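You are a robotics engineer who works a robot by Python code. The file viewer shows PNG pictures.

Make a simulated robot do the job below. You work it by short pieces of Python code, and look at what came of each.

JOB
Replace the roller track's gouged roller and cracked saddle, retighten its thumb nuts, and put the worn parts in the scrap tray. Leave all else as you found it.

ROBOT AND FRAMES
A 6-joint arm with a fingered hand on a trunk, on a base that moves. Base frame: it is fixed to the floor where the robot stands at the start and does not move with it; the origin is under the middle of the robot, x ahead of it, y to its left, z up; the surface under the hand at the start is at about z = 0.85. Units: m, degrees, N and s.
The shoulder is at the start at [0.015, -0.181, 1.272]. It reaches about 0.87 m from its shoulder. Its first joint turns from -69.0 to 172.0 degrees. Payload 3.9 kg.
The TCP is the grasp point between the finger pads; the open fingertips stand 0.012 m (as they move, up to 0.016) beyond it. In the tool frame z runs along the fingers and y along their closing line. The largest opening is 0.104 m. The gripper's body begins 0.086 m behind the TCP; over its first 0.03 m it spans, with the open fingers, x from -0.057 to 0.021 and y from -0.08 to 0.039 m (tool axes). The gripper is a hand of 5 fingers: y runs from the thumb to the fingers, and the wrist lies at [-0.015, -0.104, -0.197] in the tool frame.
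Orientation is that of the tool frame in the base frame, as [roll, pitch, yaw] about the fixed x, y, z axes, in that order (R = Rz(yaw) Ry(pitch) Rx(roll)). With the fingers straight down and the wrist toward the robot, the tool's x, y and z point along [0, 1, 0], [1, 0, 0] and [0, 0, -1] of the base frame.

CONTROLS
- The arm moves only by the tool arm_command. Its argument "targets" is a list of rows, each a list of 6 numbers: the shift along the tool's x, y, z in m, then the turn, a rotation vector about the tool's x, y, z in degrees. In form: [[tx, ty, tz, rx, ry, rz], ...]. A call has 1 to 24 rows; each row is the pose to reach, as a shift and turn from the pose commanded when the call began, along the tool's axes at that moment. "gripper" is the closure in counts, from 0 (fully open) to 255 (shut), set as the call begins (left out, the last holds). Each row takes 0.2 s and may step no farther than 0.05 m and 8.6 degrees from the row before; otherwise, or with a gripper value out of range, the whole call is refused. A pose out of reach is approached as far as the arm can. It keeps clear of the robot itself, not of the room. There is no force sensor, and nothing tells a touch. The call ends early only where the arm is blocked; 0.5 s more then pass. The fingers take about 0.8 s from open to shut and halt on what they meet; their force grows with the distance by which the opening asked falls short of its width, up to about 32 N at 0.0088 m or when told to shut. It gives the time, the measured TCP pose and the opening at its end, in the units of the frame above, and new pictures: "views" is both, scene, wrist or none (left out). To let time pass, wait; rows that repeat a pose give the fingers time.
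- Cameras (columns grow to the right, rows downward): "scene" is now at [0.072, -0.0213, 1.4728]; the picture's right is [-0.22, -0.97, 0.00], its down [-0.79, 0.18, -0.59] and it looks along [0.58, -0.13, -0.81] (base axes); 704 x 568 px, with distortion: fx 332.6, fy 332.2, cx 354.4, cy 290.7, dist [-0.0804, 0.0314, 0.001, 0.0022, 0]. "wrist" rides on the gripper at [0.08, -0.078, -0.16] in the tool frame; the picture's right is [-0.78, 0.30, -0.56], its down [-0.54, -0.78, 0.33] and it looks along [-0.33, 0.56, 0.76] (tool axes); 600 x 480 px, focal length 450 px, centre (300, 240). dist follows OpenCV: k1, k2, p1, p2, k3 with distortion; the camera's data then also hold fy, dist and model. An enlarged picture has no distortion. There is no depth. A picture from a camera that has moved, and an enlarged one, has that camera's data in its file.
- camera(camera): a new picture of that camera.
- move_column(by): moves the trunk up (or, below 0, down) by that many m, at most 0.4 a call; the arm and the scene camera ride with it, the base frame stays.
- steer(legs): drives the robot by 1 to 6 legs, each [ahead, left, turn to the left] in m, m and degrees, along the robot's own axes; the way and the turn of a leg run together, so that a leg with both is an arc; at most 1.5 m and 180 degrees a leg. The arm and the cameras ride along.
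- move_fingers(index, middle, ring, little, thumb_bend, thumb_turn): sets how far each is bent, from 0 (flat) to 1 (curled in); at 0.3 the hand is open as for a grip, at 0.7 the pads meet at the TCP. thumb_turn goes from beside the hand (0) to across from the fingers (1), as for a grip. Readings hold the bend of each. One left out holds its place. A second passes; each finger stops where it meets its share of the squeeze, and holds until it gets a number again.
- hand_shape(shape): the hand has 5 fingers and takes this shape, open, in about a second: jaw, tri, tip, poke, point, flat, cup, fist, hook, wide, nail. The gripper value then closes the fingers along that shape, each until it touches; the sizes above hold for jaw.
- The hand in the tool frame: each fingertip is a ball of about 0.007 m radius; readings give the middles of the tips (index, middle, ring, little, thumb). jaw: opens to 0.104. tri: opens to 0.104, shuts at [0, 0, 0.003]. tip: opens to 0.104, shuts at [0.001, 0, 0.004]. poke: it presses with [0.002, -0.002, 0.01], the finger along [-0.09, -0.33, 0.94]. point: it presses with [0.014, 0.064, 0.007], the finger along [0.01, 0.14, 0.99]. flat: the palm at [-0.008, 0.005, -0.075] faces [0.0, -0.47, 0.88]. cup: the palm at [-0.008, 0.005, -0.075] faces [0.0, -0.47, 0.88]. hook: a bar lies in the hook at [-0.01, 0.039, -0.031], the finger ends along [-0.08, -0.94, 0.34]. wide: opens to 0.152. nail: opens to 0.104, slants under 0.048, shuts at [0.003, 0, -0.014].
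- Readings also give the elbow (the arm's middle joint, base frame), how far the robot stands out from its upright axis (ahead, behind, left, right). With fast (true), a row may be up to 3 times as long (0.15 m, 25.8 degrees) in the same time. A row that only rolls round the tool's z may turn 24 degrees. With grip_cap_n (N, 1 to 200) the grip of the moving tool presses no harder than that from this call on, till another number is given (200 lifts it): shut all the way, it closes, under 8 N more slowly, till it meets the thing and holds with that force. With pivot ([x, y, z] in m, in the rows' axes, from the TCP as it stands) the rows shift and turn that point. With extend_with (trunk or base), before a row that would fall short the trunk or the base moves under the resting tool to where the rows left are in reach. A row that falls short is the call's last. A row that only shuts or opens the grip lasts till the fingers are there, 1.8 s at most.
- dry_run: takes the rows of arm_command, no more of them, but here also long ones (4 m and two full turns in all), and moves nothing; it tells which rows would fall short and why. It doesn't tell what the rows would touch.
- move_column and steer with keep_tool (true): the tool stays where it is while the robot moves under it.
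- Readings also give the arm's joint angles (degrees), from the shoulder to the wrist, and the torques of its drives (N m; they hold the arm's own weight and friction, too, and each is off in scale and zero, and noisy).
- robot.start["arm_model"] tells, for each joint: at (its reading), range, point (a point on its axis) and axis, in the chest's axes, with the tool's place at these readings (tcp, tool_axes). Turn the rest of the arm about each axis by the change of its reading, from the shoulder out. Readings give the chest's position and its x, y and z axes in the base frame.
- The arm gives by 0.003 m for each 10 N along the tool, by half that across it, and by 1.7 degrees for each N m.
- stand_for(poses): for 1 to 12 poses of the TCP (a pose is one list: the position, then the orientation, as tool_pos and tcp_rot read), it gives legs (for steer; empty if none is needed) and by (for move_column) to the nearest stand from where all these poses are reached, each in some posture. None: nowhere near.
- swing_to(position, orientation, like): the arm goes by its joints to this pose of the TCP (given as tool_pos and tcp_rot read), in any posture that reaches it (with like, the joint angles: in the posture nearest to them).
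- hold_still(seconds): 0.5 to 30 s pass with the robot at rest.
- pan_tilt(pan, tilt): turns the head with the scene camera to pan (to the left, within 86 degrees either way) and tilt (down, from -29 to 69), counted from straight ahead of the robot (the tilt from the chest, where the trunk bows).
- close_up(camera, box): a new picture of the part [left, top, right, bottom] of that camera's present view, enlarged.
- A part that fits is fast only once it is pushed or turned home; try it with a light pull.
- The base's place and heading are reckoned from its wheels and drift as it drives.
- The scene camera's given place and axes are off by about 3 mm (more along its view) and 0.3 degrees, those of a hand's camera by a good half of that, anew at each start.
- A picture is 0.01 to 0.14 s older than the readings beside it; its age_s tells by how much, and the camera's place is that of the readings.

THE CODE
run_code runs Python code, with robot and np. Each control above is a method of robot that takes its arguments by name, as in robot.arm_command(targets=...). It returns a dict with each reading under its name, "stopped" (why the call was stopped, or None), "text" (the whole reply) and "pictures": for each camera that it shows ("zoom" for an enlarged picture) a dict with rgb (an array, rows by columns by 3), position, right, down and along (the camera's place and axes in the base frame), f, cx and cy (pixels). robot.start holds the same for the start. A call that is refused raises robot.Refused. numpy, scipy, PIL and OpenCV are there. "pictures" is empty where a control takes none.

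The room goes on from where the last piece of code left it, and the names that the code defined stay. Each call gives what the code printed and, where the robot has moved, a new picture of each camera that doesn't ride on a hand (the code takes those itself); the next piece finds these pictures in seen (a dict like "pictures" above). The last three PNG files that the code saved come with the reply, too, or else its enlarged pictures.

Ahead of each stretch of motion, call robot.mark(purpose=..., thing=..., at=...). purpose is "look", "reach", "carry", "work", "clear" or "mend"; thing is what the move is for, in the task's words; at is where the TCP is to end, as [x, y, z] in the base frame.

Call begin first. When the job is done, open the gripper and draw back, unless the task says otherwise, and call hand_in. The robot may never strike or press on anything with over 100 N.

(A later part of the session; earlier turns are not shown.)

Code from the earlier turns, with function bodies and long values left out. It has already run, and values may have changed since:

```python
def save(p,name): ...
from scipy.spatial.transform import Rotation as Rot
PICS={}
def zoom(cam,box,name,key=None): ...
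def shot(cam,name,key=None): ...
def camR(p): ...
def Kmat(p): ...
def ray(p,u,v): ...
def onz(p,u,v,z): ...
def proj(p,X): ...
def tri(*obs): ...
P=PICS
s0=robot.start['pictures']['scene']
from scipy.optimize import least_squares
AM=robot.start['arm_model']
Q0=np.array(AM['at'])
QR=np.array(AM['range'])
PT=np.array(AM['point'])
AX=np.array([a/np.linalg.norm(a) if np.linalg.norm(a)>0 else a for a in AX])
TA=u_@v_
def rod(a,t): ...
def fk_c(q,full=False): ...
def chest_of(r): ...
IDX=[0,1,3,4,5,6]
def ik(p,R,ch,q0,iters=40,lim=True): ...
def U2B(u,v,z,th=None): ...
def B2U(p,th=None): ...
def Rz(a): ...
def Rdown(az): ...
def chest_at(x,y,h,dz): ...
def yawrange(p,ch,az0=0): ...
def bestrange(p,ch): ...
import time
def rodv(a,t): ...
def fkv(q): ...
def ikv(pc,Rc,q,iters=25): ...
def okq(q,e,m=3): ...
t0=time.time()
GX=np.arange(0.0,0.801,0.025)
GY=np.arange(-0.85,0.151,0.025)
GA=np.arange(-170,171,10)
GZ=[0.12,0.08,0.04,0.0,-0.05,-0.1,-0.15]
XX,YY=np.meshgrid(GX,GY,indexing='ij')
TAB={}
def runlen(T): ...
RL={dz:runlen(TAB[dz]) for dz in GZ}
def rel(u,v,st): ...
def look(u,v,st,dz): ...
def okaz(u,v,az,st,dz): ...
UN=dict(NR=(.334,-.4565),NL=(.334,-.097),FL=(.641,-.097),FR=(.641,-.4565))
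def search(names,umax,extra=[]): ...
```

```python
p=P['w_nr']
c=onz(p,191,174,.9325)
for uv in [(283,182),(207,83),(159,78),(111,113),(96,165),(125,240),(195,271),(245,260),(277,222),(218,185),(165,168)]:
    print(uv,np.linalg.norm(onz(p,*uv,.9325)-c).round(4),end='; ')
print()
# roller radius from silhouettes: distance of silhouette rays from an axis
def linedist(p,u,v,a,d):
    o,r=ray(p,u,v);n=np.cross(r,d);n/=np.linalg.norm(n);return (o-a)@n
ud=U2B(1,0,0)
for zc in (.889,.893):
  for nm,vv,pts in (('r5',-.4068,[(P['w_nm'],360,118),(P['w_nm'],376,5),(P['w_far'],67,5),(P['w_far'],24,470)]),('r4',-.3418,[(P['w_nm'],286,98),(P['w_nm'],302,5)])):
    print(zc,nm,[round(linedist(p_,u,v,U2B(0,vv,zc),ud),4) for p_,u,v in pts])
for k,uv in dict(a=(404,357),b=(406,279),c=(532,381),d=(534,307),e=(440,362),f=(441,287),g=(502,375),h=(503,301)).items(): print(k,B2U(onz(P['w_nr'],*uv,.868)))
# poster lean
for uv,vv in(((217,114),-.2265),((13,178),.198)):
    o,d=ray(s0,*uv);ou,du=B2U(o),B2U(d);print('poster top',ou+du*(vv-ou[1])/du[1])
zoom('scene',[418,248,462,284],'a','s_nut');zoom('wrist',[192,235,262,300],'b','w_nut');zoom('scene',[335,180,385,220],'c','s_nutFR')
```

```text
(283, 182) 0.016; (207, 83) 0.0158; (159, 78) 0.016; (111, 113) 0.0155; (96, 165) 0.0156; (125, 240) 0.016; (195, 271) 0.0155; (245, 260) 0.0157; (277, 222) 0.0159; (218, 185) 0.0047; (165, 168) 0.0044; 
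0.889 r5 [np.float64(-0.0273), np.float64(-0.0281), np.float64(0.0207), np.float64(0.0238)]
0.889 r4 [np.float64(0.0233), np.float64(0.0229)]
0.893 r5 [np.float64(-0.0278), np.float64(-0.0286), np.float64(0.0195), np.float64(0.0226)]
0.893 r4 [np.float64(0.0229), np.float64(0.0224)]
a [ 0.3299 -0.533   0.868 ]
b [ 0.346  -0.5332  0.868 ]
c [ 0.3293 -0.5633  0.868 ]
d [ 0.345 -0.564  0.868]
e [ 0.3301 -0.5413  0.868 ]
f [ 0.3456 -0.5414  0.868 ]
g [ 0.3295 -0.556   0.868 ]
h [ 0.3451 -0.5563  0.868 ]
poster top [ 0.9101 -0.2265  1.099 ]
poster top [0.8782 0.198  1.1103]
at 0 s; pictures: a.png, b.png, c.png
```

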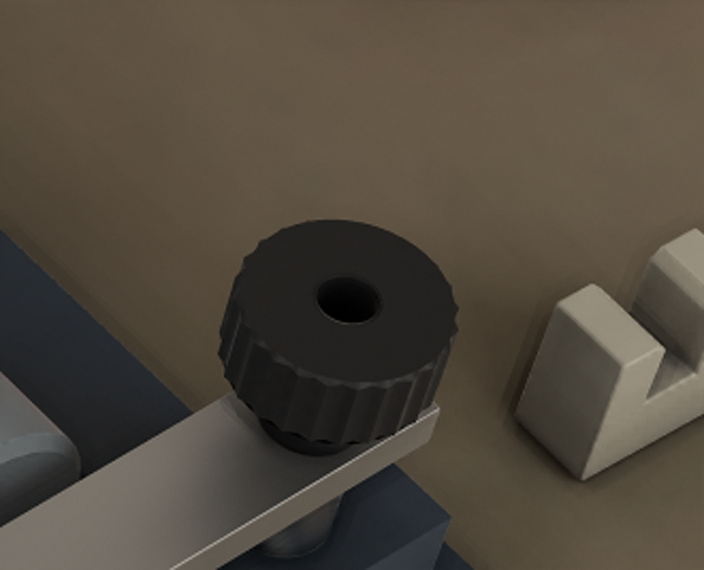

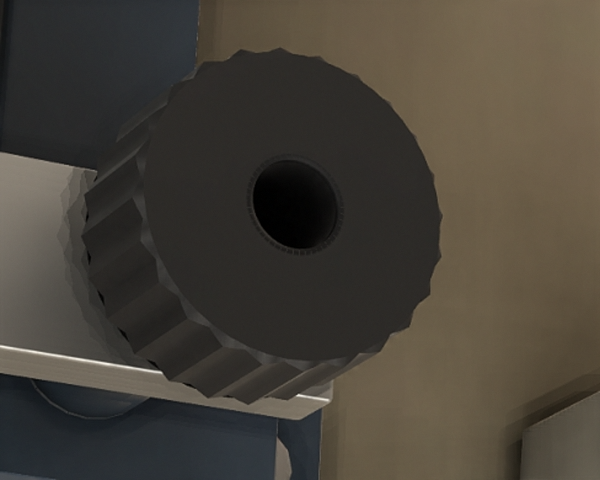

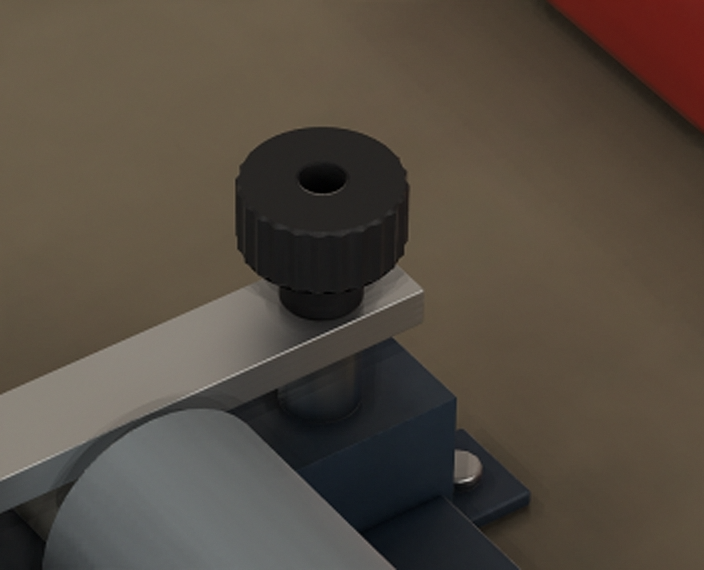

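```python
LOG=[]
def pose_of(r): return np.array(r['tool_pos'],float),Rot.from_euler('xyz',r['tcp_rot'],degrees=True).as_matrix()
S={'cmd':pose_of(robot.start),'last':robot.start}
def az_of(R): return np.degrees(np.arctan2(R[1,1],R[0,1]))
def note(r,tag='',quiet=False):
    S['last']=r;p,R=pose_of(r);cp,cR=S['cmd']
    er=np.degrees(Rot.from_matrix(R@cR.T).as_rotvec())
    LOG.append((tag,{k:v for k,v in r.items() if k not in('pictures',)},cp.copy(),cR.copy()))
    if not quiet: print(tag,'t%.1f'%r['clock'],'p',p,'az%.1f'%az_of(R),'err mm',((p-cp)*1e3).round(1),'deg',er.round(2),'w',r['grip_width'],'tq',r['joint torques'],('STOP '+str(r['stopped'])) if r['stopped'] else '')
    return r
robot.mark(purpose='reach',thing='near right thumb nut',at=[0.4783,-0.3018,0.933])
r=note(robot.move_column(by=0.08,keep_tool=True));print(r['text'])
r=note(robot.hand_shape(shape='tri'));print(r['text'])
shot('wrist','a','w1')
```

```text
t2.0 p [ 0.4076 -0.3052  1.0511] az0.1 err mm [ 0.7  0.2 -0.9] deg [0.1 0.  0. ] w 0.1035 tq [8.04, 6.88, -0.42, 5.32, -0.91, 0.64, 0.12] 
clock: 2.0
tool_pos: [0.4076, -0.3052, 1.0511]
tcp_rot: [180.0, -0.1, 90.1]
grip_width: 0.1035
shape: jaw
bend: [0.3, 0.3, 0.3, 0.3, 0.3, 0.97]
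fingertips: [[0.006, 0.0582, 0.0036], [-0.0109, 0.0595, 0.0042], [-0.028, 0.0595, -0.0002], [-0.0431, 0.0574, -0.0188], [-0.0001, -0.0595, 0.0021]]
joint angles: [1.6, 32.7, 0.0, 133.3, 26.1, -92.8, 21.7]
joint torques: [8.04, 6.88, -0.42, 5.32, -0.91, 0.64, 0.12]
elbow: [0.0469, -0.3596, 1.073]
trunk travel left (down, up): [-0.455, 0.002]
robot x, y, heading: [0.0015, -0.0011, -0.1]
stands out: [0.483, 0.284, 0.284, 0.437]
chest position: [-0.0303, -0.0038, 1.3505]
chest axes: [[1.0, 0.0, -0.0003], [0.0, 1.0, 0.0031], [0.0003, -0.0031, 1.0]]
head pan, tilt: [-12.8, 52.7]
 t2.9 p [ 0.4076 -0.3052  1.0516] az0.1 err mm [ 0.7  0.2 -0.4] deg [0.1 0.  0. ] w 0.1021 tq [8.49, 6.6, -0.41, 5.13, -0.89, 0.65, 0.03] 
clock: 2.9
tool_pos: [0.4076, -0.3052, 1.0516]
tcp_rot: [180.0, -0.1, 90.1]
grip_width: 0.1021
shape: tri
bend: [0.31, 0.3, 0.93, 0.92, 0.3, 0.97]
fingertips: [[0.0081, 0.0589, 0.003], [-0.0091, 0.0584, 0.0045], [-0.0246, -0.007, -0.0524], [-0.0371, -0.0085, -0.0561], [-0.0001, -0.0595, 0.0021]]
joint angles: [1.6, 32.7, 0.0, 133.4, 26.1, -92.9, 21.8]
joint torques: [8.49, 6.6, -0.41, 5.13, -0.89, 0.65, 0.03]
elbow: [0.0449, -0.3612, 1.0749]
trunk travel left (down, up): [-0.455, 0.002]
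robot x, y, heading: [0.0015, -0.0011, -0.1]
stands out: [0.483, 0.284, 0.284, 0.437]
chest position: [-0.0304, -0.0037, 1.3505]
chest axes: [[1.0, 0.0, -0.0003], [0.0, 1.0, 0.003], [0.0003, -0.003, 1.0]]
head pan, tilt: [-12.8, 52.7]
at 3 s; pictures: scene, a.png
```

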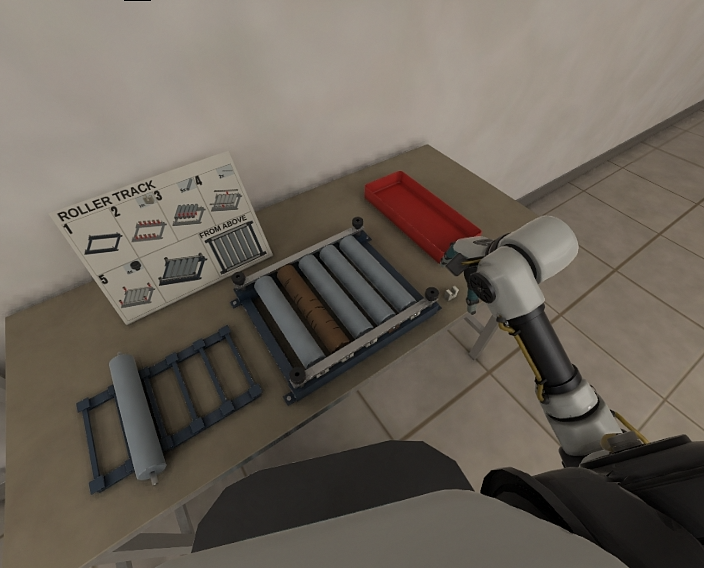

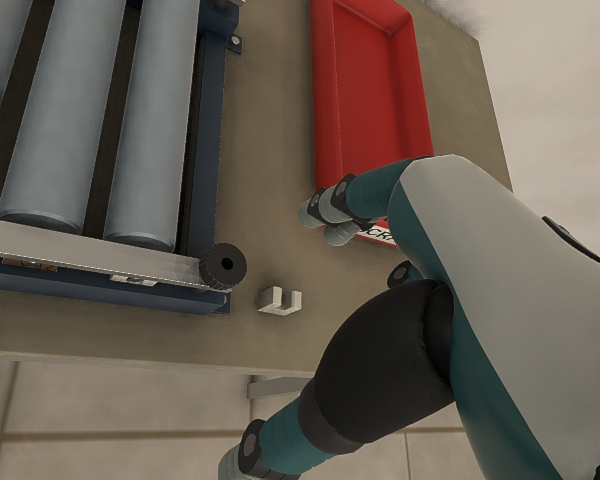

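```python
from scipy.spatial.transform import Slerp
def relrows(path,base=None):
    p0,R0=base or S['cmd']
    return [np.r_[R0.T@(p-p0),np.degrees(Rot.from_matrix(R0.T@R).as_rotvec())].round(5).tolist() for p,R in path]
def plan(wps,v=0.04,w=8.0,start=None,smooth=0.25,ease=True):
    """wps: list of (pos,R); rounded polyline, eased."""
    W=[start or S['cmd']]+[(np.array(p,float),R) for p,R in wps]
    cost=[max(np.linalg.norm(b[0]-a[0])/v,np.degrees(Rot.from_matrix(b[1]@a[1].T).magnitude())/w,1e-3) for a,b in zip(W,W[1:])]
    s=np.r_[0,np.cumsum(cost)];L=s[-1]
    n=max(1,int(np.ceil(L+(1.0 if ease and L>1 else 0))))
    k=np.ones(n)
    if ease and n>2:k[0]=k[-1]=0.5
    ss=np.minimum(np.cumsum(k)/k.sum()*L,L)
    Pm=np.array([a[0] for a in W]);sl=Slerp(s,Rot.from_matrix([a[1] for a in W]))
    f=lambda x:np.array([np.interp(x,s,Pm[:,i]) for i in range(3)])
    out=[]
    for i,x in enumerate(ss):
        h=min(smooth*3,x,L-x) if smooth else 0
        out.append((np.mean([f(x+t*h) for t in(-1,-.5,0,.5,1)],0),sl(x).as_matrix()))
    return out
def send(path,tag='',gripper=None,quiet=False,**kw):
    r=None
    for i in range(0,len(path),24):
        ch=path[i:i+24];a=dict(targets=relrows(ch),**kw)
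        if gripper is not None and i==0:a['gripper']=int(gripper)
        r=robot.arm_command(**a);S['cmd']=ch[-1];note(r,tag,quiet)
        if r['stopped']:
            print(r['text']);raise RuntimeError('stopped')
    return r
def go(wps,tag='',gripper=None,v=0.04,w=8.0,smooth=0.25,**kw): return send(plan(wps,v,w,smooth=smooth),tag,gripper,**kw)
def dry(path,base=None):
    if len(path)>24:path=[path[int(i)] for i in np.linspace(0,len(path)-1,24)]
    r=robot.dry_run(targets=relrows(path,base));return r['text']
nut=np.array([0.4783,-0.3018,0.9325])
print(dry([(nut+[0,0,.04],Rdown(-110))]+[(nut,Rdown(a)) for a in range(-110,121,15)]))
print(dry([(nut+[0,0,.04],Rdown(-110))]+[(nut,Rdown(a)) for a in range(-110,-150,-5)]))
for a in range(-130,131,20): print(a,ik(nut,Rdown(a),chest_of(S['last']),[30,20,0,80,0,-80,-a*.9],100,False))
```

```text
would fall short: row 17 (row 17: joint 5 at its end (1 is at the shoulder); short by 0.003 m and 8.0 degrees; another posture of the arm reaches the last pose; with extend_with the robot looks for a place from which the rows are in reach)
fingertips at the last pose, as now bent (base frame): [[0.446, -0.251, 0.93], [0.461, -0.243, 0.929], [0.504, -0.296, 0.986], [0.515, -0.293, 0.989], [0.503, -0.354, 0.931]]
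would fall short: row 6, 7, 8, 9 (row 6: joint 5 at its end (1 is at the shoulder); short by 0.002 m and 6.0 degrees; no clear posture reaches the last pose from here; it does with the base 0.141 m ahead and 0.141 to the left and the trunk moved by -0.15; it does with the tool turned by [17.0, -25.0, 0.0] degrees about the base axes; with extend_with the robot looks for a place from which the rows are in reach)
fingertips at the last pose, as now bent (base frame): [[0.435, -0.34, 0.93], [0.424, -0.326, 0.929], [0.469, -0.275, 0.986], [0.464, -0.264, 0.989], [0.526, -0.266, 0.931]]
-130 (array([  36.6939,   -2.4518,    0.    ,   57.8113,  -32.5512, -117.3301,  122.5469]), np.float64(4.88598595949018e-07))
-110 (array([  29.8918,   -3.9386,    0.    ,   68.1821,  -39.841 , -109.3267,  102.5095]), np.float64(4.7926171587342056e-08))
-90 (array([ 23.348 ,  -4.4522,   0.    ,  78.3314, -41.8081, -99.8825,  83.6063]), np.float64(1.1324434923192818e-08))
-70 (array([ 17.5243,  -3.5616,   0.    ,  87.6193, -37.9835, -90.6629,  65.2244]), np.float64(3.3208457670293134e-06))
-50 (array([ 12.8126,  -0.7459,   0.    ,  95.5337, -28.3745, -83.3237,  46.991 ]), np.float64(5.383438163303991e-08))
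-30 (array([  9.4299,   4.37  ,   0.    , 101.5602, -13.7615, -78.6796,  29.3165]), np.float64(1.3461850917228564e-07))
-10 (array([  7.5266,  11.5192,   0.    , 105.0165,   4.2217, -76.1021,  12.5844]), np.float64(2.0260751474790367e-07))
10 (array([  7.5367,  19.2438,   0.    , 105.2149,  23.523 , -74.9685,  -4.4674]), np.float64(3.7453678206998424e-07))
30 (array([ 10.1557,  25.214 ,   0.    , 101.7824,  41.6044, -76.8089, -23.6212]), np.float64(2.6886590973247277e-09))
50 (array([ 15.5828,  27.6764,   0.    ,  94.8695,  54.9808, -83.6902, -44.3141]), np.float64(5.94849498203013e-06))
70 (array([ 23.0251,  26.67  ,   0.    ,  85.289 ,  60.9934, -94.8002, -64.7708]), np.float64(3.89338137854706e-08))
90 (array([  31.2931,   23.4111,    0.    ,   74.0278,   59.4444, -107.0052,  -84.9947]), np.float64(1.4678035709892362e-07))
110 (array([  39.4354,   19.0298,    0.    ,   61.7134,   51.1747, -117.1636, -106.3849]), np.float64(1.3684578102664488e-07))
130 (array([  46.6849,   14.3268,    0.    ,   49.0079,   37.6774, -122.9979, -129.5747]), np.float64(8.608780783589774e-07))
at 3 s; pictures: scene
```

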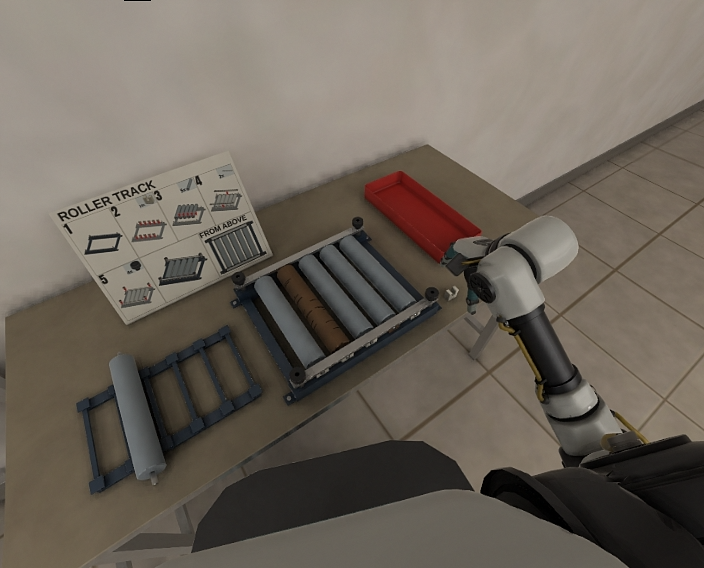

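```python
robot.mark(purpose='reach',thing='near right thumb nut',at=nut.tolist())
r=go([(nut+[0,0,.04],Rdown(-110))],'above NR',gripper=125)
print(r['fingertips'],r['bend'],r['joint angles'])
p=shot('wrist','a','w2')
def zat(cam,X,half,name,key=None,pic=None):
    pic=pic or robot.camera(camera=cam)['pictures'][cam];u,v=proj(pic,X);H,W=pic['rgb'].shape[:2];hh=half*H/W
    u=np.clip(u,half,W-half);v=np.clip(v,hh,H-hh)
    return zoom(cam,[int(round(u-half)),int(round(v-hh)),int(round(u+half)),int(round(v+hh))],name,key)
z=zat('wrist',nut,70,'b','w2z',p);print(proj(z,nut))
```

```text
above NR t6.9 p [ 0.4767 -0.3008  0.973 ] az-110.0 err mm [-1.6  1.   0.5] deg [-0.25  0.2   0.  ] w 0.0518 tq [14.71, -0.65, -0.23, 6.22, -1.4, -0.1, -0.01] 
[[0.0073, 0.0341, 0.0042], [-0.0092, 0.033, 0.0039], [-0.0251, -0.0063, -0.0544], [-0.0375, -0.008, -0.062], [-0.0009, -0.0338, 0.0024]] [0.49, 0.5, 0.95, 0.96, 0.5, 1.0] [31.5, -4.5, 0.0, 73.6, -42.5, -114.9, 97.7]
[299.9609 239.1071]
at 7 s; pictures: scene, a.png, b.png
```

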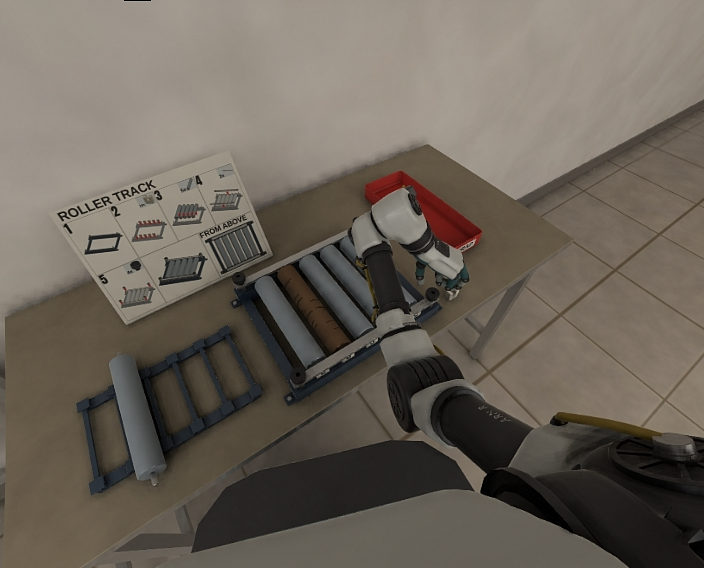

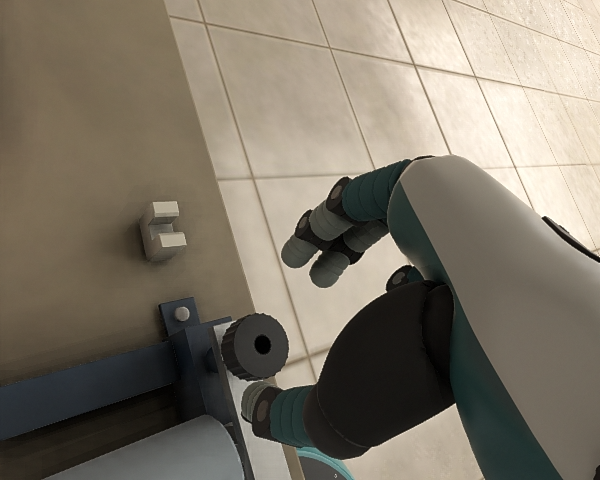

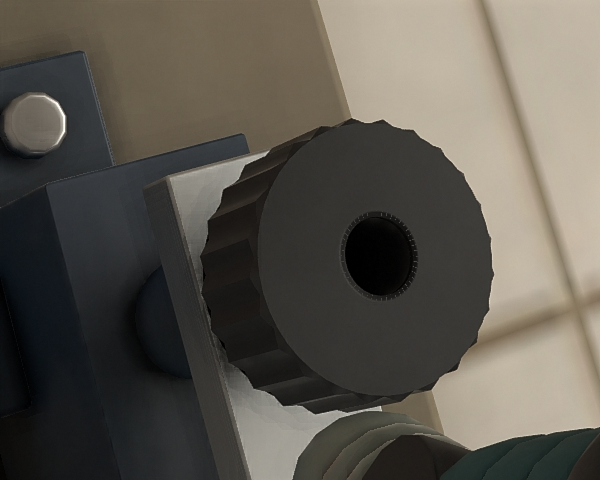

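```python
print('ww',tri((P['w_nr'],191,174),(P['w2z'],379.5,256)))
print('ww2',tri((P['w_nut'],295,204),(P['w2z'],379.5,256)))
print('sw',tri((P['s_nut'],349,300),(P['w2z'],379.5,256)))
print('sw',tri((P['s_nut'],349,300),(P['w_nut'],295,204)))
for k in('w0','w_nr','w_nut','w1','w2','w2z','s_nut','s_nr'):print(k,{a:b for a,b in P[k].items() if a!='rgb'})
zoom('wrist',[110,185,220,273],'a','w2sad')
zoom('scene',[415,272,475,320],'b','s2nut')
print({a:b for a,b in P['s2nut'].items() if a!='rgb'})
zoom('wrist',[200,200,400,460],'c','w2f')
```

```text
ww (array([ 0.4729, -0.2993,  0.9417]), [0.0003, 0.0003])
ww2 (array([ 0.4729, -0.2993,  0.9418]), [0.0002, 0.0002])
sw (array([ 0.4725, -0.2985,  0.9405]), [0.0008, 0.0008])
sw (array([ 0.4779, -0.3017,  0.933 ]), [0.0003, 0.0003])
w0 {'position': array([ 0.3282, -0.2272,  1.212 ]), 'right': array([ 0.2984, -0.776 ,  0.5556]), 'down': array([-0.7771, -0.5356, -0.3306]), 'along': array([ 0.5541, -0.3331, -0.7629]), 'f': 449.8, 'cx': 300.0, 'cy': 240.0, 'age_s': 0.041}
w_nr {'position': array([ 0.3282, -0.2272,  1.212 ]), 'right': array([ 0.2984, -0.776 ,  0.5556]), 'down': array([-0.7771, -0.5356, -0.3306]), 'along': array([ 0.5541, -0.3331, -0.7629]), 'f': 2076.1, 'cx': 530.8, 'cy': 69.2, 'age_s': 0.041}
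w_nut {'position': array([ 0.3282, -0.2272,  1.212 ]), 'right': array([ 0.2984, -0.776 ,  0.5556]), 'down': array([-0.7771, -0.5356, -0.3306]), 'along': array([ 0.5541, -0.3331, -0.7629]), 'f': 3321.7, 'cx': 839.1, 'cy': 36.9, 'age_s': 0.041}
w1 {'position': array([ 0.3286, -0.2269,  1.2118]), 'right': array([ 0.2984, -0.7769,  0.5545]), 'down': array([-0.777 , -0.5351, -0.3316]), 'along': array([ 0.5543, -0.3319, -0.7633]), 'f': 449.8, 'cx': 300.0, 'cy': 240.0, 'age_s': 0.031}
w2 {'position': array([ 0.5801, -0.2564,  1.133 ]), 'right': array([-0.8281, -0.0095,  0.5606]), 'down': array([-0.2371,  0.9121, -0.3346]), 'along': array([-0.5081, -0.4098, -0.7575]), 'f': 449.8, 'cx': 300.0, 'cy': 240.0, 'age_s': 0.048}
w2z {'position': array([ 0.5801, -0.2564,  1.133 ]), 'right': array([-0.8281, -0.0095,  0.5606]), 'down': array([-0.2371,  0.9121, -0.3346]), 'along': array([-0.5081, -0.4098, -0.7575]), 'f': 1927.8, 'cx': 540.0, 'cy': -192.9, 'age_s': 0.048}
s_nut {'position': array([ 0.072 , -0.0213,  1.4728]), 'right': array([-0.2221, -0.975 ,  0.0012]), 'down': array([-0.7869,  0.1785, -0.5907]), 'along': array([ 0.5757, -0.1321, -0.8069]), 'f': 4907.4, 'cx': -917.9, 'cy': 652.7, 'age_s': 0.025}
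s_nr {'position': array([ 0.072 , -0.0213,  1.4728]), 'right': array([-0.2221, -0.975 ,  0.0012]), 'down': array([-0.7869,  0.1785, -0.5907]), 'along': array([ 0.5757, -0.1321, -0.8069]), 'f': 1961.5, 'cx': -62.5, 'cy': 274.2, 'age_s': 0.025}
{'position': array([ 0.0646, -0.0196,  1.5526]), 'right': array([-0.2221, -0.975 , -0.0016]), 'down': array([-0.7762,  0.1778, -0.605 ]), 'along': array([ 0.5901, -0.1332, -0.7963]), 'f': 3844.8, 'cx': -702.1, 'cy': 223.0, 'age_s': 0.031}
at 7 s; pictures: a.png, b.png, c.png
```

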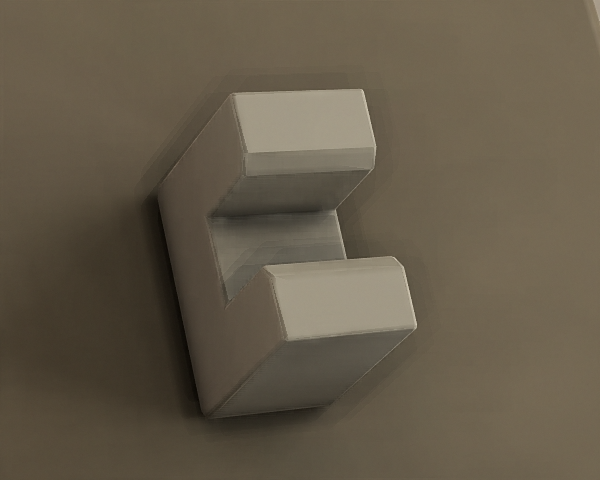

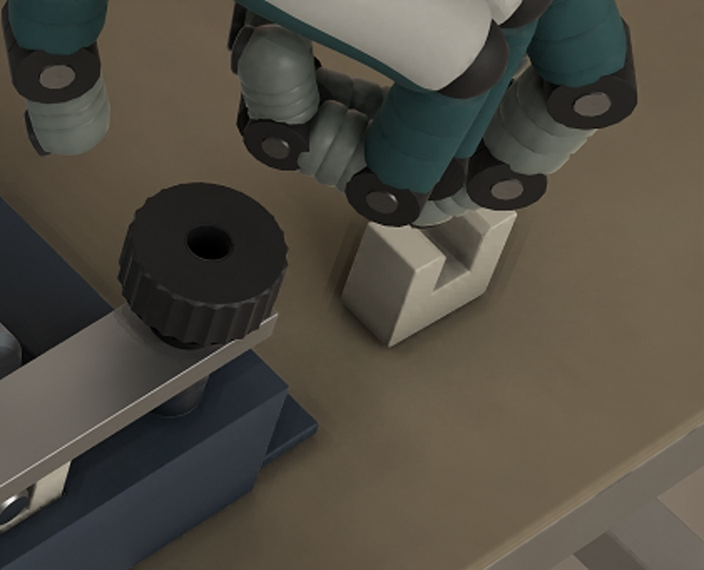

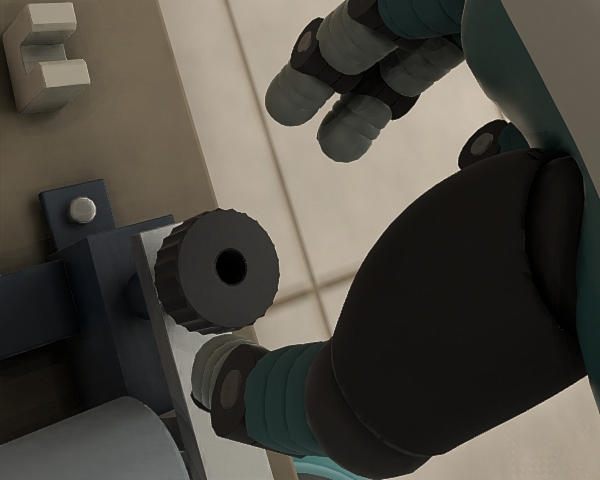

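```python
OBS=[]   # (pic key, point, u, v)
def ob(key,**pts):
    for n,(u,v) in pts.items():OBS.append((key,n,u,v))
ob('w_nut',nNR=(295,204));ob('w2z',nNR=(379.5,256),railNR=(244,135),footNR=(85,52))
ob('s_nut',nNR=(349,300))
ob('w_nr',sLn=(404,357),sLf=(406,279),sRn=(532,381),sRf=(534,307),sLbn=(332,390),sLbf=(333,315),sRbn=(455,413),railNR=(177,363),footNR=(202,404),barNR=(213,295))
ob('w2sad',sRf=(233,93),sRn=(364,90),sLf=(287,341),sLn=(416,327),sLbf=(207,417))
ob('s2nut',nNR=(210,243),sLn=(416,270),sLf=(372,223),sRn=(516,212),sLbn=(388,347),sLbf=(342,301),sRbn=(484,293),railNR=(288,387),footNR=(317,427),barNR=(277,315))
ob('s_nr',sLn=(553,159),sLf=(527,134),sRn=(609,130),sRf=(582,105),sLbn=(536,205),sLbf=(511,178),sRbn=(591,175),railNR=(484,218),footNR=(498,246),barNR=(479,178))
CAL={'w':np.zeros(6),'s':np.zeros(6)}
def corr(p,kind,c=None):
    c=CAL[kind] if c is None else c;R=camR(p);R2=R@Rot.from_rotvec(c[3:]).as_matrix()
    q=dict(p);q['position']=np.array(p['position'])+R@c[:3];q['right'],q['down'],q['along']=R2.T;return q
def kind(p): return 's' if p['position'][2]>1.38 else 'w'
def C(key):
    p=PICS[key] if isinstance(key,str) else key;return corr(p,kind(p))
def ba(obs,apply=True):
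    names=sorted({o[1] for o in obs});views=sorted({tuple(PICS[o[0]]['position']) for o in obs})
    X0=np.array([tri(*[(PICS[k],u,v) for k,m,u,v in obs if m==n])[0] for n in names])
    def res(x):
        cal={'w':x[:6],'s':x[6:12]};X=x[12:12+3*len(names)].reshape(-1,3);V=x[12+3*len(names):].reshape(-1,6)
        out=[x[:3]/.0012,x[3:6]/np.radians(.12),x[6:12]/np.r_[.002,.002,.004,[np.radians(.2)]*3],(V/np.r_[[.0002]*3,[np.radians(.04)]*3]).ravel()]
        cache={}
        for k,n,u,v in obs:
            if k not in cache:
                p=PICS[k];q=corr(p,kind(p),cal[kind(p)]+V[views.index(tuple(p['position']))]);cache[k]=(q,np.array([q['right'],q['down'],q['along']]))
            q,M=cache[k];c=M@(X[names.index(n)]-q['position'])
            out.append((np.array([c[0],c[1]])/c[2]*q['f']+[q['cx']-u,q['cy']-v])/2.0)
        return np.concatenate(out)
    s=least_squares(res,np.r_[np.zeros(12),X0.ravel(),np.zeros(6*len(views))],x_scale=1e-3,loss='soft_l1',f_scale=2)
    x=s.x;print('wrist',(x[:3]*1e3).round(2),np.degrees(x[3:6]).round(3),'scene',(x[6:9]*1e3).round(2),np.degrees(x[9:12]).round(3),'rms px',np.sqrt(np.mean(s.fun[-2*len(obs):]**2))*2)
    if apply:CAL['w']=x[:6].copy();CAL['s']=x[6:12].copy()
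    return dict(zip(names,x[12:12+3*len(names)].reshape(-1,3)))
X=ba(OBS)
for n,p in X.items():print(n,p,B2U(p))
```

```text
wrist [-0.54  0.1  -0.33] [ 0.015 -0.055  0.067] scene [ 0.57 -0.24 -0.38] [ 0.002  0.033 -0.063] rms px 0.7957262536215421
barNR [ 0.4717 -0.3189  0.9116] [ 0.3212 -0.4702  0.9116]
footNR [ 0.4785 -0.3435  0.8538] [ 0.3184 -0.4956  0.8538]
nNR [ 0.4731 -0.2991  0.9403] [ 0.3298 -0.4522  0.9403]
railNR [ 0.4675 -0.3245  0.8903] [ 0.3153 -0.4738  0.8903]
sLbf [ 0.5109 -0.3627  0.8509] [ 0.3415 -0.5253  0.8509]
sLbn [ 0.4967 -0.3683  0.8506] [ 0.3262 -0.5253  0.8506]
sLf [ 0.5108 -0.3625  0.8799] [ 0.3415 -0.5251  0.8799]
sLn [ 0.4965 -0.3678  0.8798] [ 0.3263 -0.5247  0.8798]
sRbn [ 0.5068 -0.3962  0.8496] [ 0.3254 -0.5549  0.8496]
sRf [ 0.5208 -0.3904  0.8797] [ 0.3405 -0.5547  0.8797]
sRn [ 0.5063 -0.3953  0.8802] [ 0.3252 -0.5539  0.8802]
at 7 s; pictures: none, as the robot has not moved
```

```python
NOFF=np.array([-0.001,0.0007,0])
def npose(c,az,dz=0.0):
    R=Rdown(az);return np.array(c,float)-R@NOFF+[0,0,dz],R
def hold(tag='',gripper=None,n=1,**kw): return send([S['cmd']]*n,tag,gripper,**kw)
def in_tool(X,r=None):
    p,R=pose_of(r or S['last']);return R.T@(np.array(X)-p)
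nut=X['nNR'].copy()
GZ_=-0.0048
bias=np.array([0.001,-0.0007,0])
r=go([npose(nut+bias,-110,0.012),npose(nut+bias,-110,GZ_)],'at NR',v=0.015)
print('nut in tool',in_tool(nut),r['joint angles'])
r=hold('grip',gripper=255)
print(r['fingertips'],r['bend'],in_tool(nut))
p=shot('wrist','a','w3');z=zat('wrist',nut,75,'b','w3z',p);print(proj(C(z),nut))
```

```text
at NR t8.1 p [ 0.4754 -0.2976  0.9342] az-110.0 err mm [ 0.1  1.9 -1.3] deg [-0.21  0.29  0.  ] w 0.0518 tq [14.65, -0.7, -0.29, 6.31, -1.26, -0.07, 0.06] 
nut in tool [-0.0017  0.0022 -0.0061] [29.3, -4.8, 0.0, 70.0, -41.3, -110.6, 101.7]
grip t10.9 p [ 0.4754 -0.2973  0.9341] az-110.0 err mm [ 0.1  2.2 -1.4] deg [-0.12  0.26  0.  ] w 0.0214 tq [15.03, 0.78, -0.49, 7.03, -2.02, -0.61, 0.02] 
[[0.009, 0.0167, 0.0046], [-0.0087, 0.0172, 0.0028], [-0.0251, -0.0061, -0.0659], [-0.0366, -0.0059, -0.0694], [0.0, -0.0198, 0.0031]] [0.62, 0.62, 1.0, 1.0, 0.6, 1.0] [-0.0016  0.0025 -0.0062]
[308.2387 238.7402]
at 11 s; pictures: scene, a.png, b.png
```

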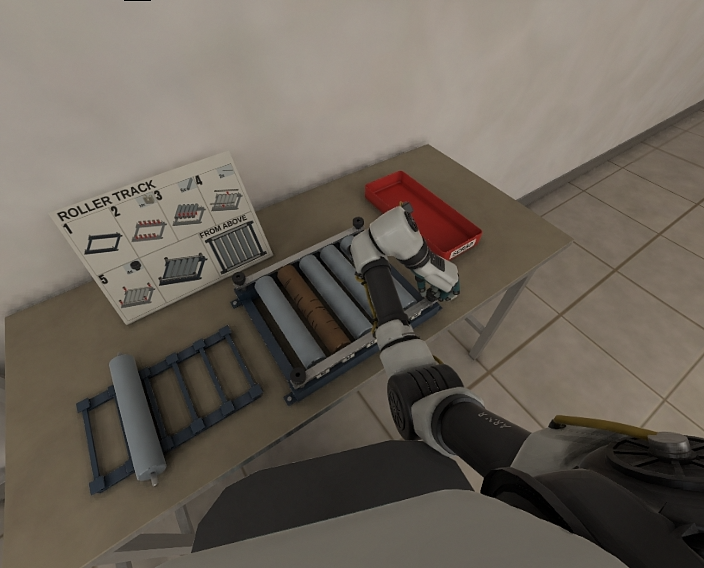

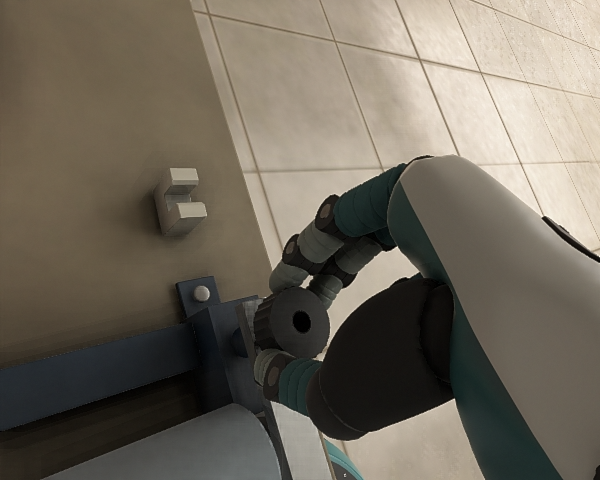

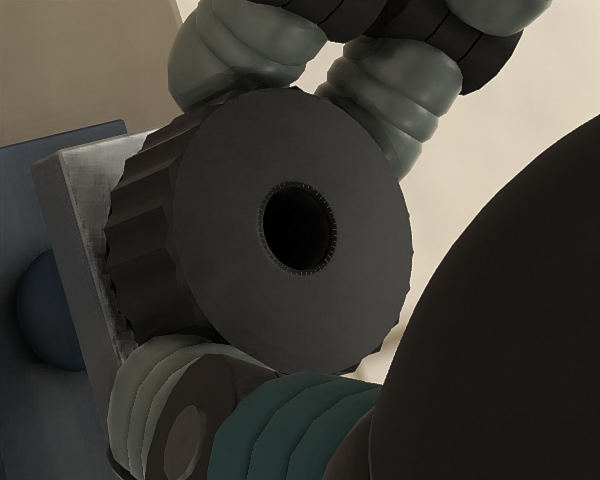

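```python
ob('w3z',nNR=(298,229),railNR=(123,121))
X=ba(OBS);nut=X['nNR'].copy();print(nut,in_tool(nut))
def stroke(c,a0,a1,z0,z1,step=20,tag='',gripper=None,blend=True,**kw):
    n=max(1,int(np.ceil(abs(a1-a0)/step+(1 if abs(a1-a0)>step else 0))));k=np.ones(n)
    if n>2:k[0]=k[-1]=.5
    s=np.cumsum(k)/k.sum();d0=S['cmd'][0]-npose(c,a0,z0)[0] if blend else 0*np.zeros(3)
    path=[]
    for t in s:
        p,R=npose(c,a0+(a1-a0)*t,z0+(z1-z0)*t);path.append((p+d0*max(0,1-3*t),R))
    return send(path,tag,gripper,**kw)
robot.mark(purpose='work',thing='near right thumb nut',at=nut.tolist())
r=stroke(nut,-110,-60,GZ_,GZ_,step=12,tag='turn')
print(r['fingertips'],in_tool(nut))
p=shot('wrist','a','w4');z=zat('wrist',nut,75,'b','w4z',p);print(proj(C(z),nut))
```

```text
wrist [-0.44  0.48 -0.41] [ 0.027 -0.077  0.102] scene [ 0.49 -0.05 -0.71] [-0.011  0.039 -0.055] rms px 0.8543558312961378
[ 0.4733 -0.2994  0.9395] [-0.0013  0.0027 -0.0054]
turn t12.5 p [ 0.473  -0.2974  0.9356] az-60.2 err mm [-0.8  0.9  0.9] deg [-0.22 -0.01 -0.2 ] w 0.0189 tq [12.94, -0.58, -0.3, 7.77, -1.68, 0.37, 0.03] 
[[0.0119, 0.0179, 0.0035], [-0.0073, 0.0193, 0.0041], [-0.0248, -0.0038, -0.0661], [-0.0368, -0.0059, -0.0708], [0.0022, -0.019, 0.0029]] [-0.0008  0.0019 -0.0039]
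[305.7254 234.4333]
at 12 s; pictures: scene, a.png, b.png
```

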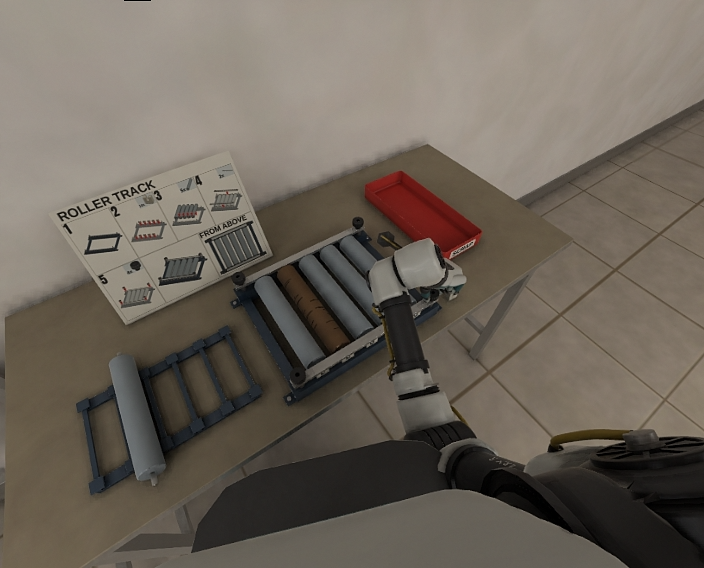

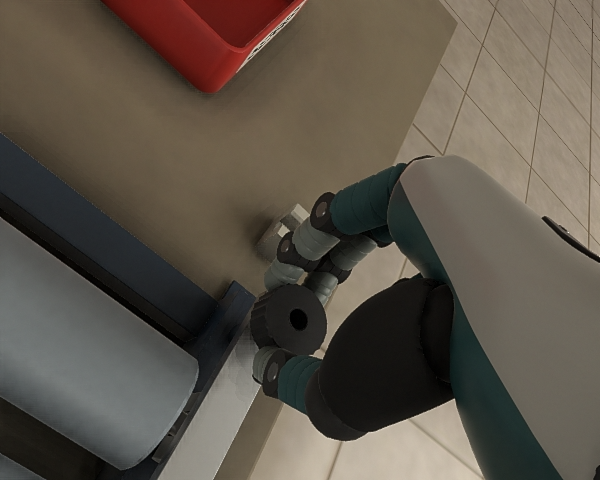

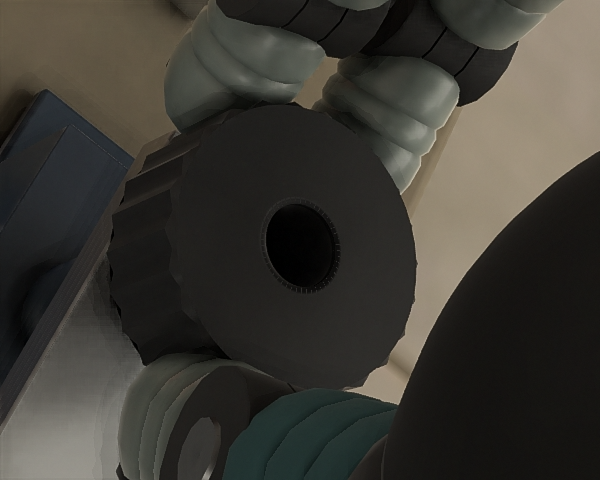

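```python
zoom('wrist',[150,190,350,400],'c','w4b')
r=stroke(nut,-60,90,GZ_,GZ_+.001,step=18,tag='turn')
print(r['fingertips'],in_tool(nut))
p=shot('wrist','a','w5');z=zat('wrist',nut,75,'b','w5z',p);print(proj(C(z),nut))
zat('scene',nut-[0,0,.015],30,'c','s5z')
```

```text
turn t14.8 p [ 0.4742 -0.2986  0.9368] az90.2 err mm [1.9 1.5 1.1] deg [ 0.2 -0.3  0.2] w 0.0189 tq [14.26, 6.03, -0.47, 5.88, 0.14, -1.09, 0.26] 
[[0.01, 0.0172, 0.0037], [-0.0087, 0.019, 0.0045], [-0.0248, -0.0038, -0.0661], [-0.0366, -0.0047, -0.071], [0.0002, -0.0184, 0.0023]] [ 0.0009 -0.0008 -0.0027]
[307.2889 235.0373]
at 15 s; pictures: scene, a.png, b.png, c.png
```

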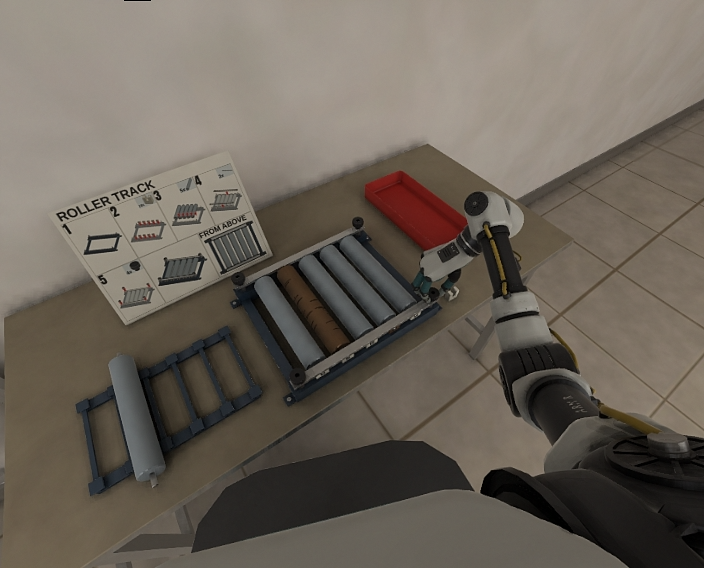

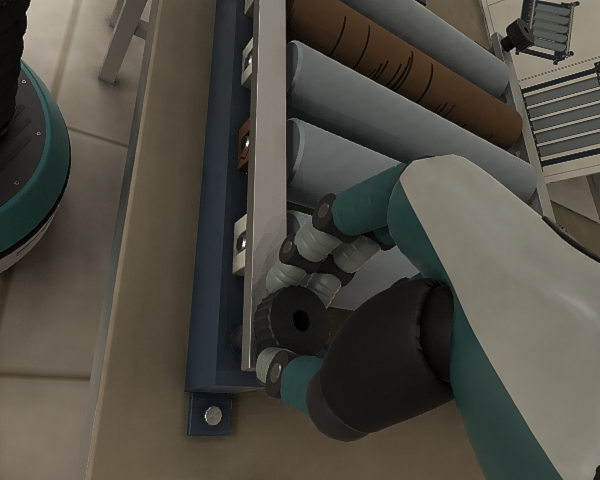

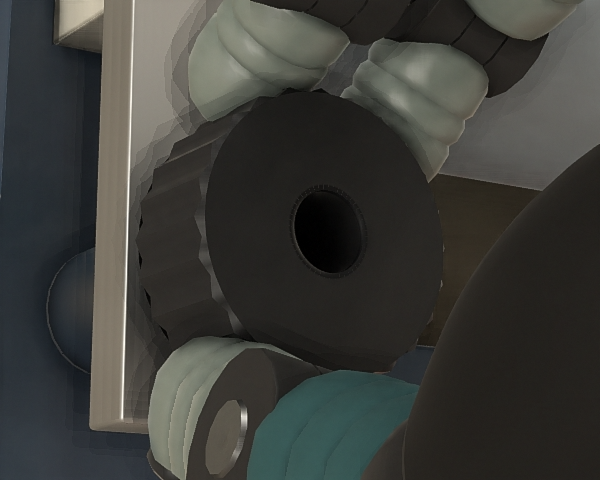

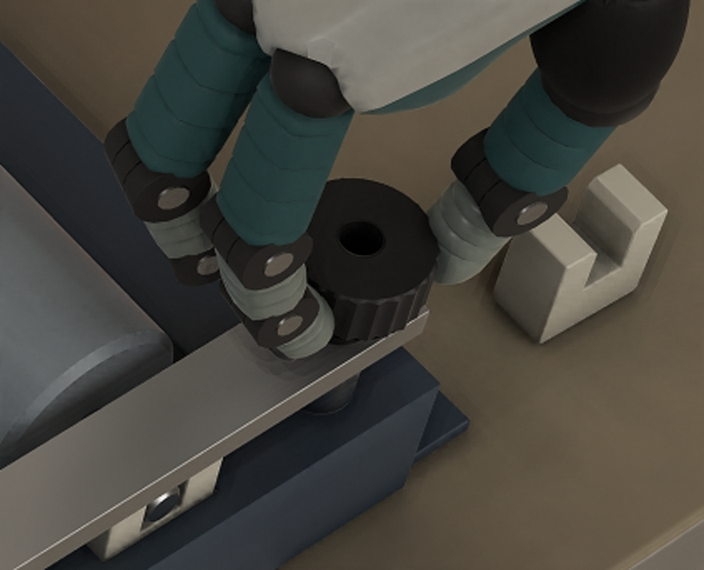

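```python
zoom('wrist',[170,340,300,444],'a','w5a');zoom('wrist',[200,20,480,244],'b','w5b');zoom('wrist',[470,0,600,104],'c','w5c')
```

```text
at 15 s; pictures: a.png, b.png, c.png
```

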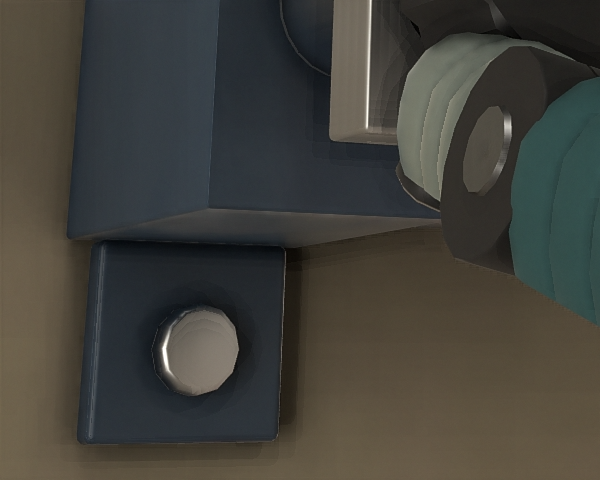

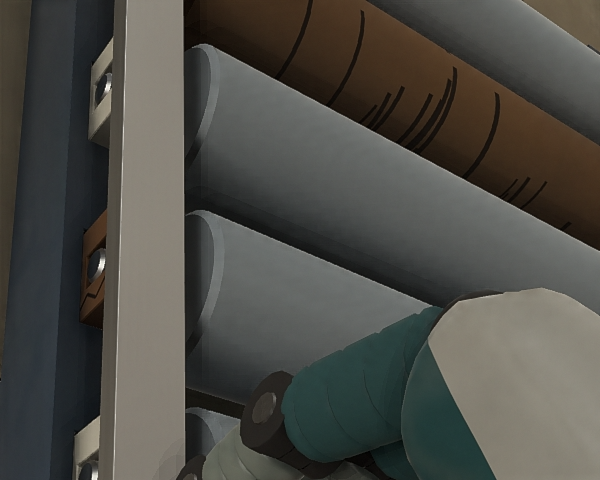

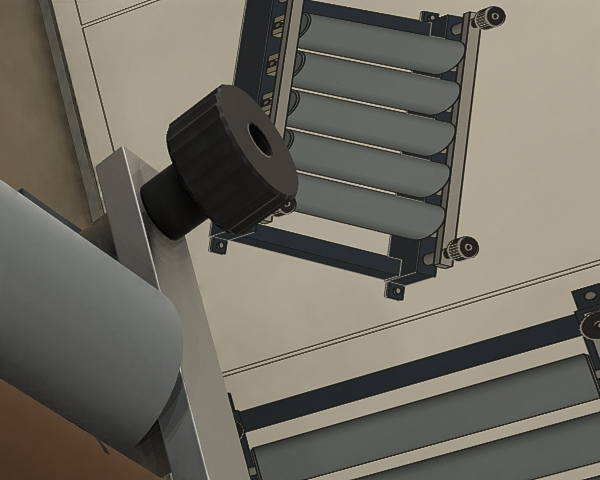

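```python
ob('w5a',railNR=(209,208),footNR=(88,441),barNR=(369,141),boltNR=(201,351),footNR2=(279,440))
ob('w2z',boltNR=(37,124))
ob('w5z',nNR1=(329,231));ob('s5z',nNR1=(362,238),barNR=(428,312),railNR=(439,385),footNR=(468,423),sLn=(568,267),sLf=(524,220),sRn=(667,209),sRf=(620,164),sLbn=(540,344))
ob('w5c',nFL=(260,140));ob('s_far',nFL=(90,346))
OBS=[o for o in OBS if o[1]!='footNR2']
X=ba(OBS)
for n,p in X.items():print(n,p,B2U(p))
for k,n,u,v in OBS:
    e=proj(C(k),X[n])-[u,v]
    if np.abs(e).max()>3:print(k,n,e.round(1))
```

```text
wrist [-1.22  0.5  -1.24] [0.103 0.042 0.187] scene [ 0.18 -0.04  0.34] [ 0.052  0.05  -0.121] rms px 0.9152451676408345
barNR [ 0.4722 -0.3184  0.9127] [ 0.3218 -0.4699  0.9127]
boltNR [ 0.4867 -0.3304  0.857 ] [ 0.3309 -0.4864  0.857 ]
footNR [ 0.4794 -0.3434  0.8539] [ 0.3193 -0.4958  0.8539]
nFL [0.6225 0.1422 0.9412] [ 0.6311 -0.0969  0.9412]
nNR [ 0.4741 -0.2991  0.94  ] [ 0.3307 -0.4526  0.94  ]
nNR1 [ 0.4738 -0.299   0.9413] [ 0.3304 -0.4524  0.9413]
railNR [ 0.4685 -0.3246  0.8899] [ 0.3161 -0.4743  0.8899]
sLbf [ 0.5118 -0.3628  0.851 ] [ 0.3423 -0.5257  0.851 ]
sLbn [ 0.4975 -0.3683  0.8508] [ 0.327  -0.5256  0.8508]
sLf [ 0.5117 -0.3627  0.8799] [ 0.3422 -0.5256  0.8799]
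sLn [ 0.4974 -0.3678  0.8799] [ 0.3271 -0.5251  0.8799]
sRbn [ 0.5077 -0.3962  0.8497] [ 0.3262 -0.5553  0.8497]
sRf [ 0.5217 -0.3905  0.8799] [ 0.3413 -0.5552  0.8799]
sRn [ 0.5072 -0.3953  0.8804] [ 0.326  -0.5542  0.8804]
w_nut nNR [ 6.1 -4.7]
w2z nNR [-4.8 -2. ]
w2z railNR [-4.6 -1.4]
w2z footNR [-3.   0.7]
w_nr sLn [ 1.8 -4.7]
w_nr sLf [ 3.2 -2.5]
w_nr sRn [ 2.5 -3.4]
w_nr sLbn [ 2.3 -3.5]
w_nr sLbf [ 4.3 -2.4]
w_nr railNR [ 2.6 -3.5]
w_nr barNR [ 3.4 -4.9]
w2sad sRf [-3.9 -1.1]
w2sad sRn [-3.8 -0.8]
w2sad sLf [-3.1 -3.5]
w2sad sLn [-3.5 -1.8]
w2sad sLbf [-3.5 -1.2]
s2nut sLf [-3.1  0.9]
w3z nNR [4.9 6.2]
w3z railNR [4.1 5.3]
w5a railNR [-4.2  0.5]
w5a footNR [-4.4  1. ]
w5a barNR [-6.3  0.1]
w5a boltNR [-3.7  0.7]
s5z sLf [-3.4  0.6]
at 15 s; pictures: none, as the robot has not moved
```

```python
def strokepath(c,a0,a1,z0,z1,step=20,start=None):
    n=max(1,int(np.ceil(abs(a1-a0)/step+(1 if abs(a1-a0)>step else 0))));k=np.ones(n)
    if n>2:k[0]=k[-1]=.5
    s=np.cumsum(k)/k.sum();d0=(start or S['cmd'])[0]-npose(c,a0,z0)[0];path=[]
    for t in s:
        p,R=npose(c,a0+(a1-a0)*t,z0+(z1-z0)*t);path.append((p+d0*max(0,1-3*t),R))
    return path
def back(c,a1,z1,tag='back',op=135):
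    a0=S['az'];z0=S['cmd'][0][2]-c[2]
    r=send([S['cmd']]+strokepath(c,a0,a1,z0,z1,22),tag,gripper=op);S['az']=a1;return r
def turn(c,a1,dz,tag='turn',cap=16,step=20,grip=True):
    a0=S['az'];z0=S['cmd'][0][2]-c[2]
    if grip:r=send([S['cmd']]+strokepath(c,a0,a1,z0,z0+dz,step),tag,gripper=255,grip_cap_n=cap)
    else:r=send(strokepath(c,a0,a1,z0,z0+dz,step),tag)
    S['az']=a1;return r
S['az']=90
nut=np.array([0.4739,-0.2990,0.9400])
r=back(nut,-110,GZ_+.0013)
p=shot('wrist','c','w6')
r=turn(nut,90,0.003)
print(r['fingertips'])
z=zoom('wrist',[170,270,370,430],'a','w7z');zat('scene',nut-[0,0,.015],30,'b','s7z')
```

```text
back t18.6 p [ 0.4732 -0.2969  0.9373] az-110.3 err mm [-1.9  1.8  0.8] deg [-0.03 -0.09 -0.3 ] w 0.0492 tq [14.78, -0.7, -0.19, 6.41, -1.29, -0.16, 0.05] 
turn t22.7 p [ 0.4725 -0.297   0.9383] az90.1 err mm [-0.4  2.7 -1.2] deg [ 0.2 -0.1  0.1] w 0.0227 tq [15.48, 6.24, -0.34, 6.58, 0.14, -0.88, 0.16] 
[[0.0086, 0.0175, 0.0038], [-0.0098, 0.0178, 0.0036], [-0.0254, -0.0054, -0.0645], [-0.0371, -0.0056, -0.0709], [-0.0006, -0.0203, 0.0032]]
at 23 s; pictures: scene, c.png, a.png, b.png
```

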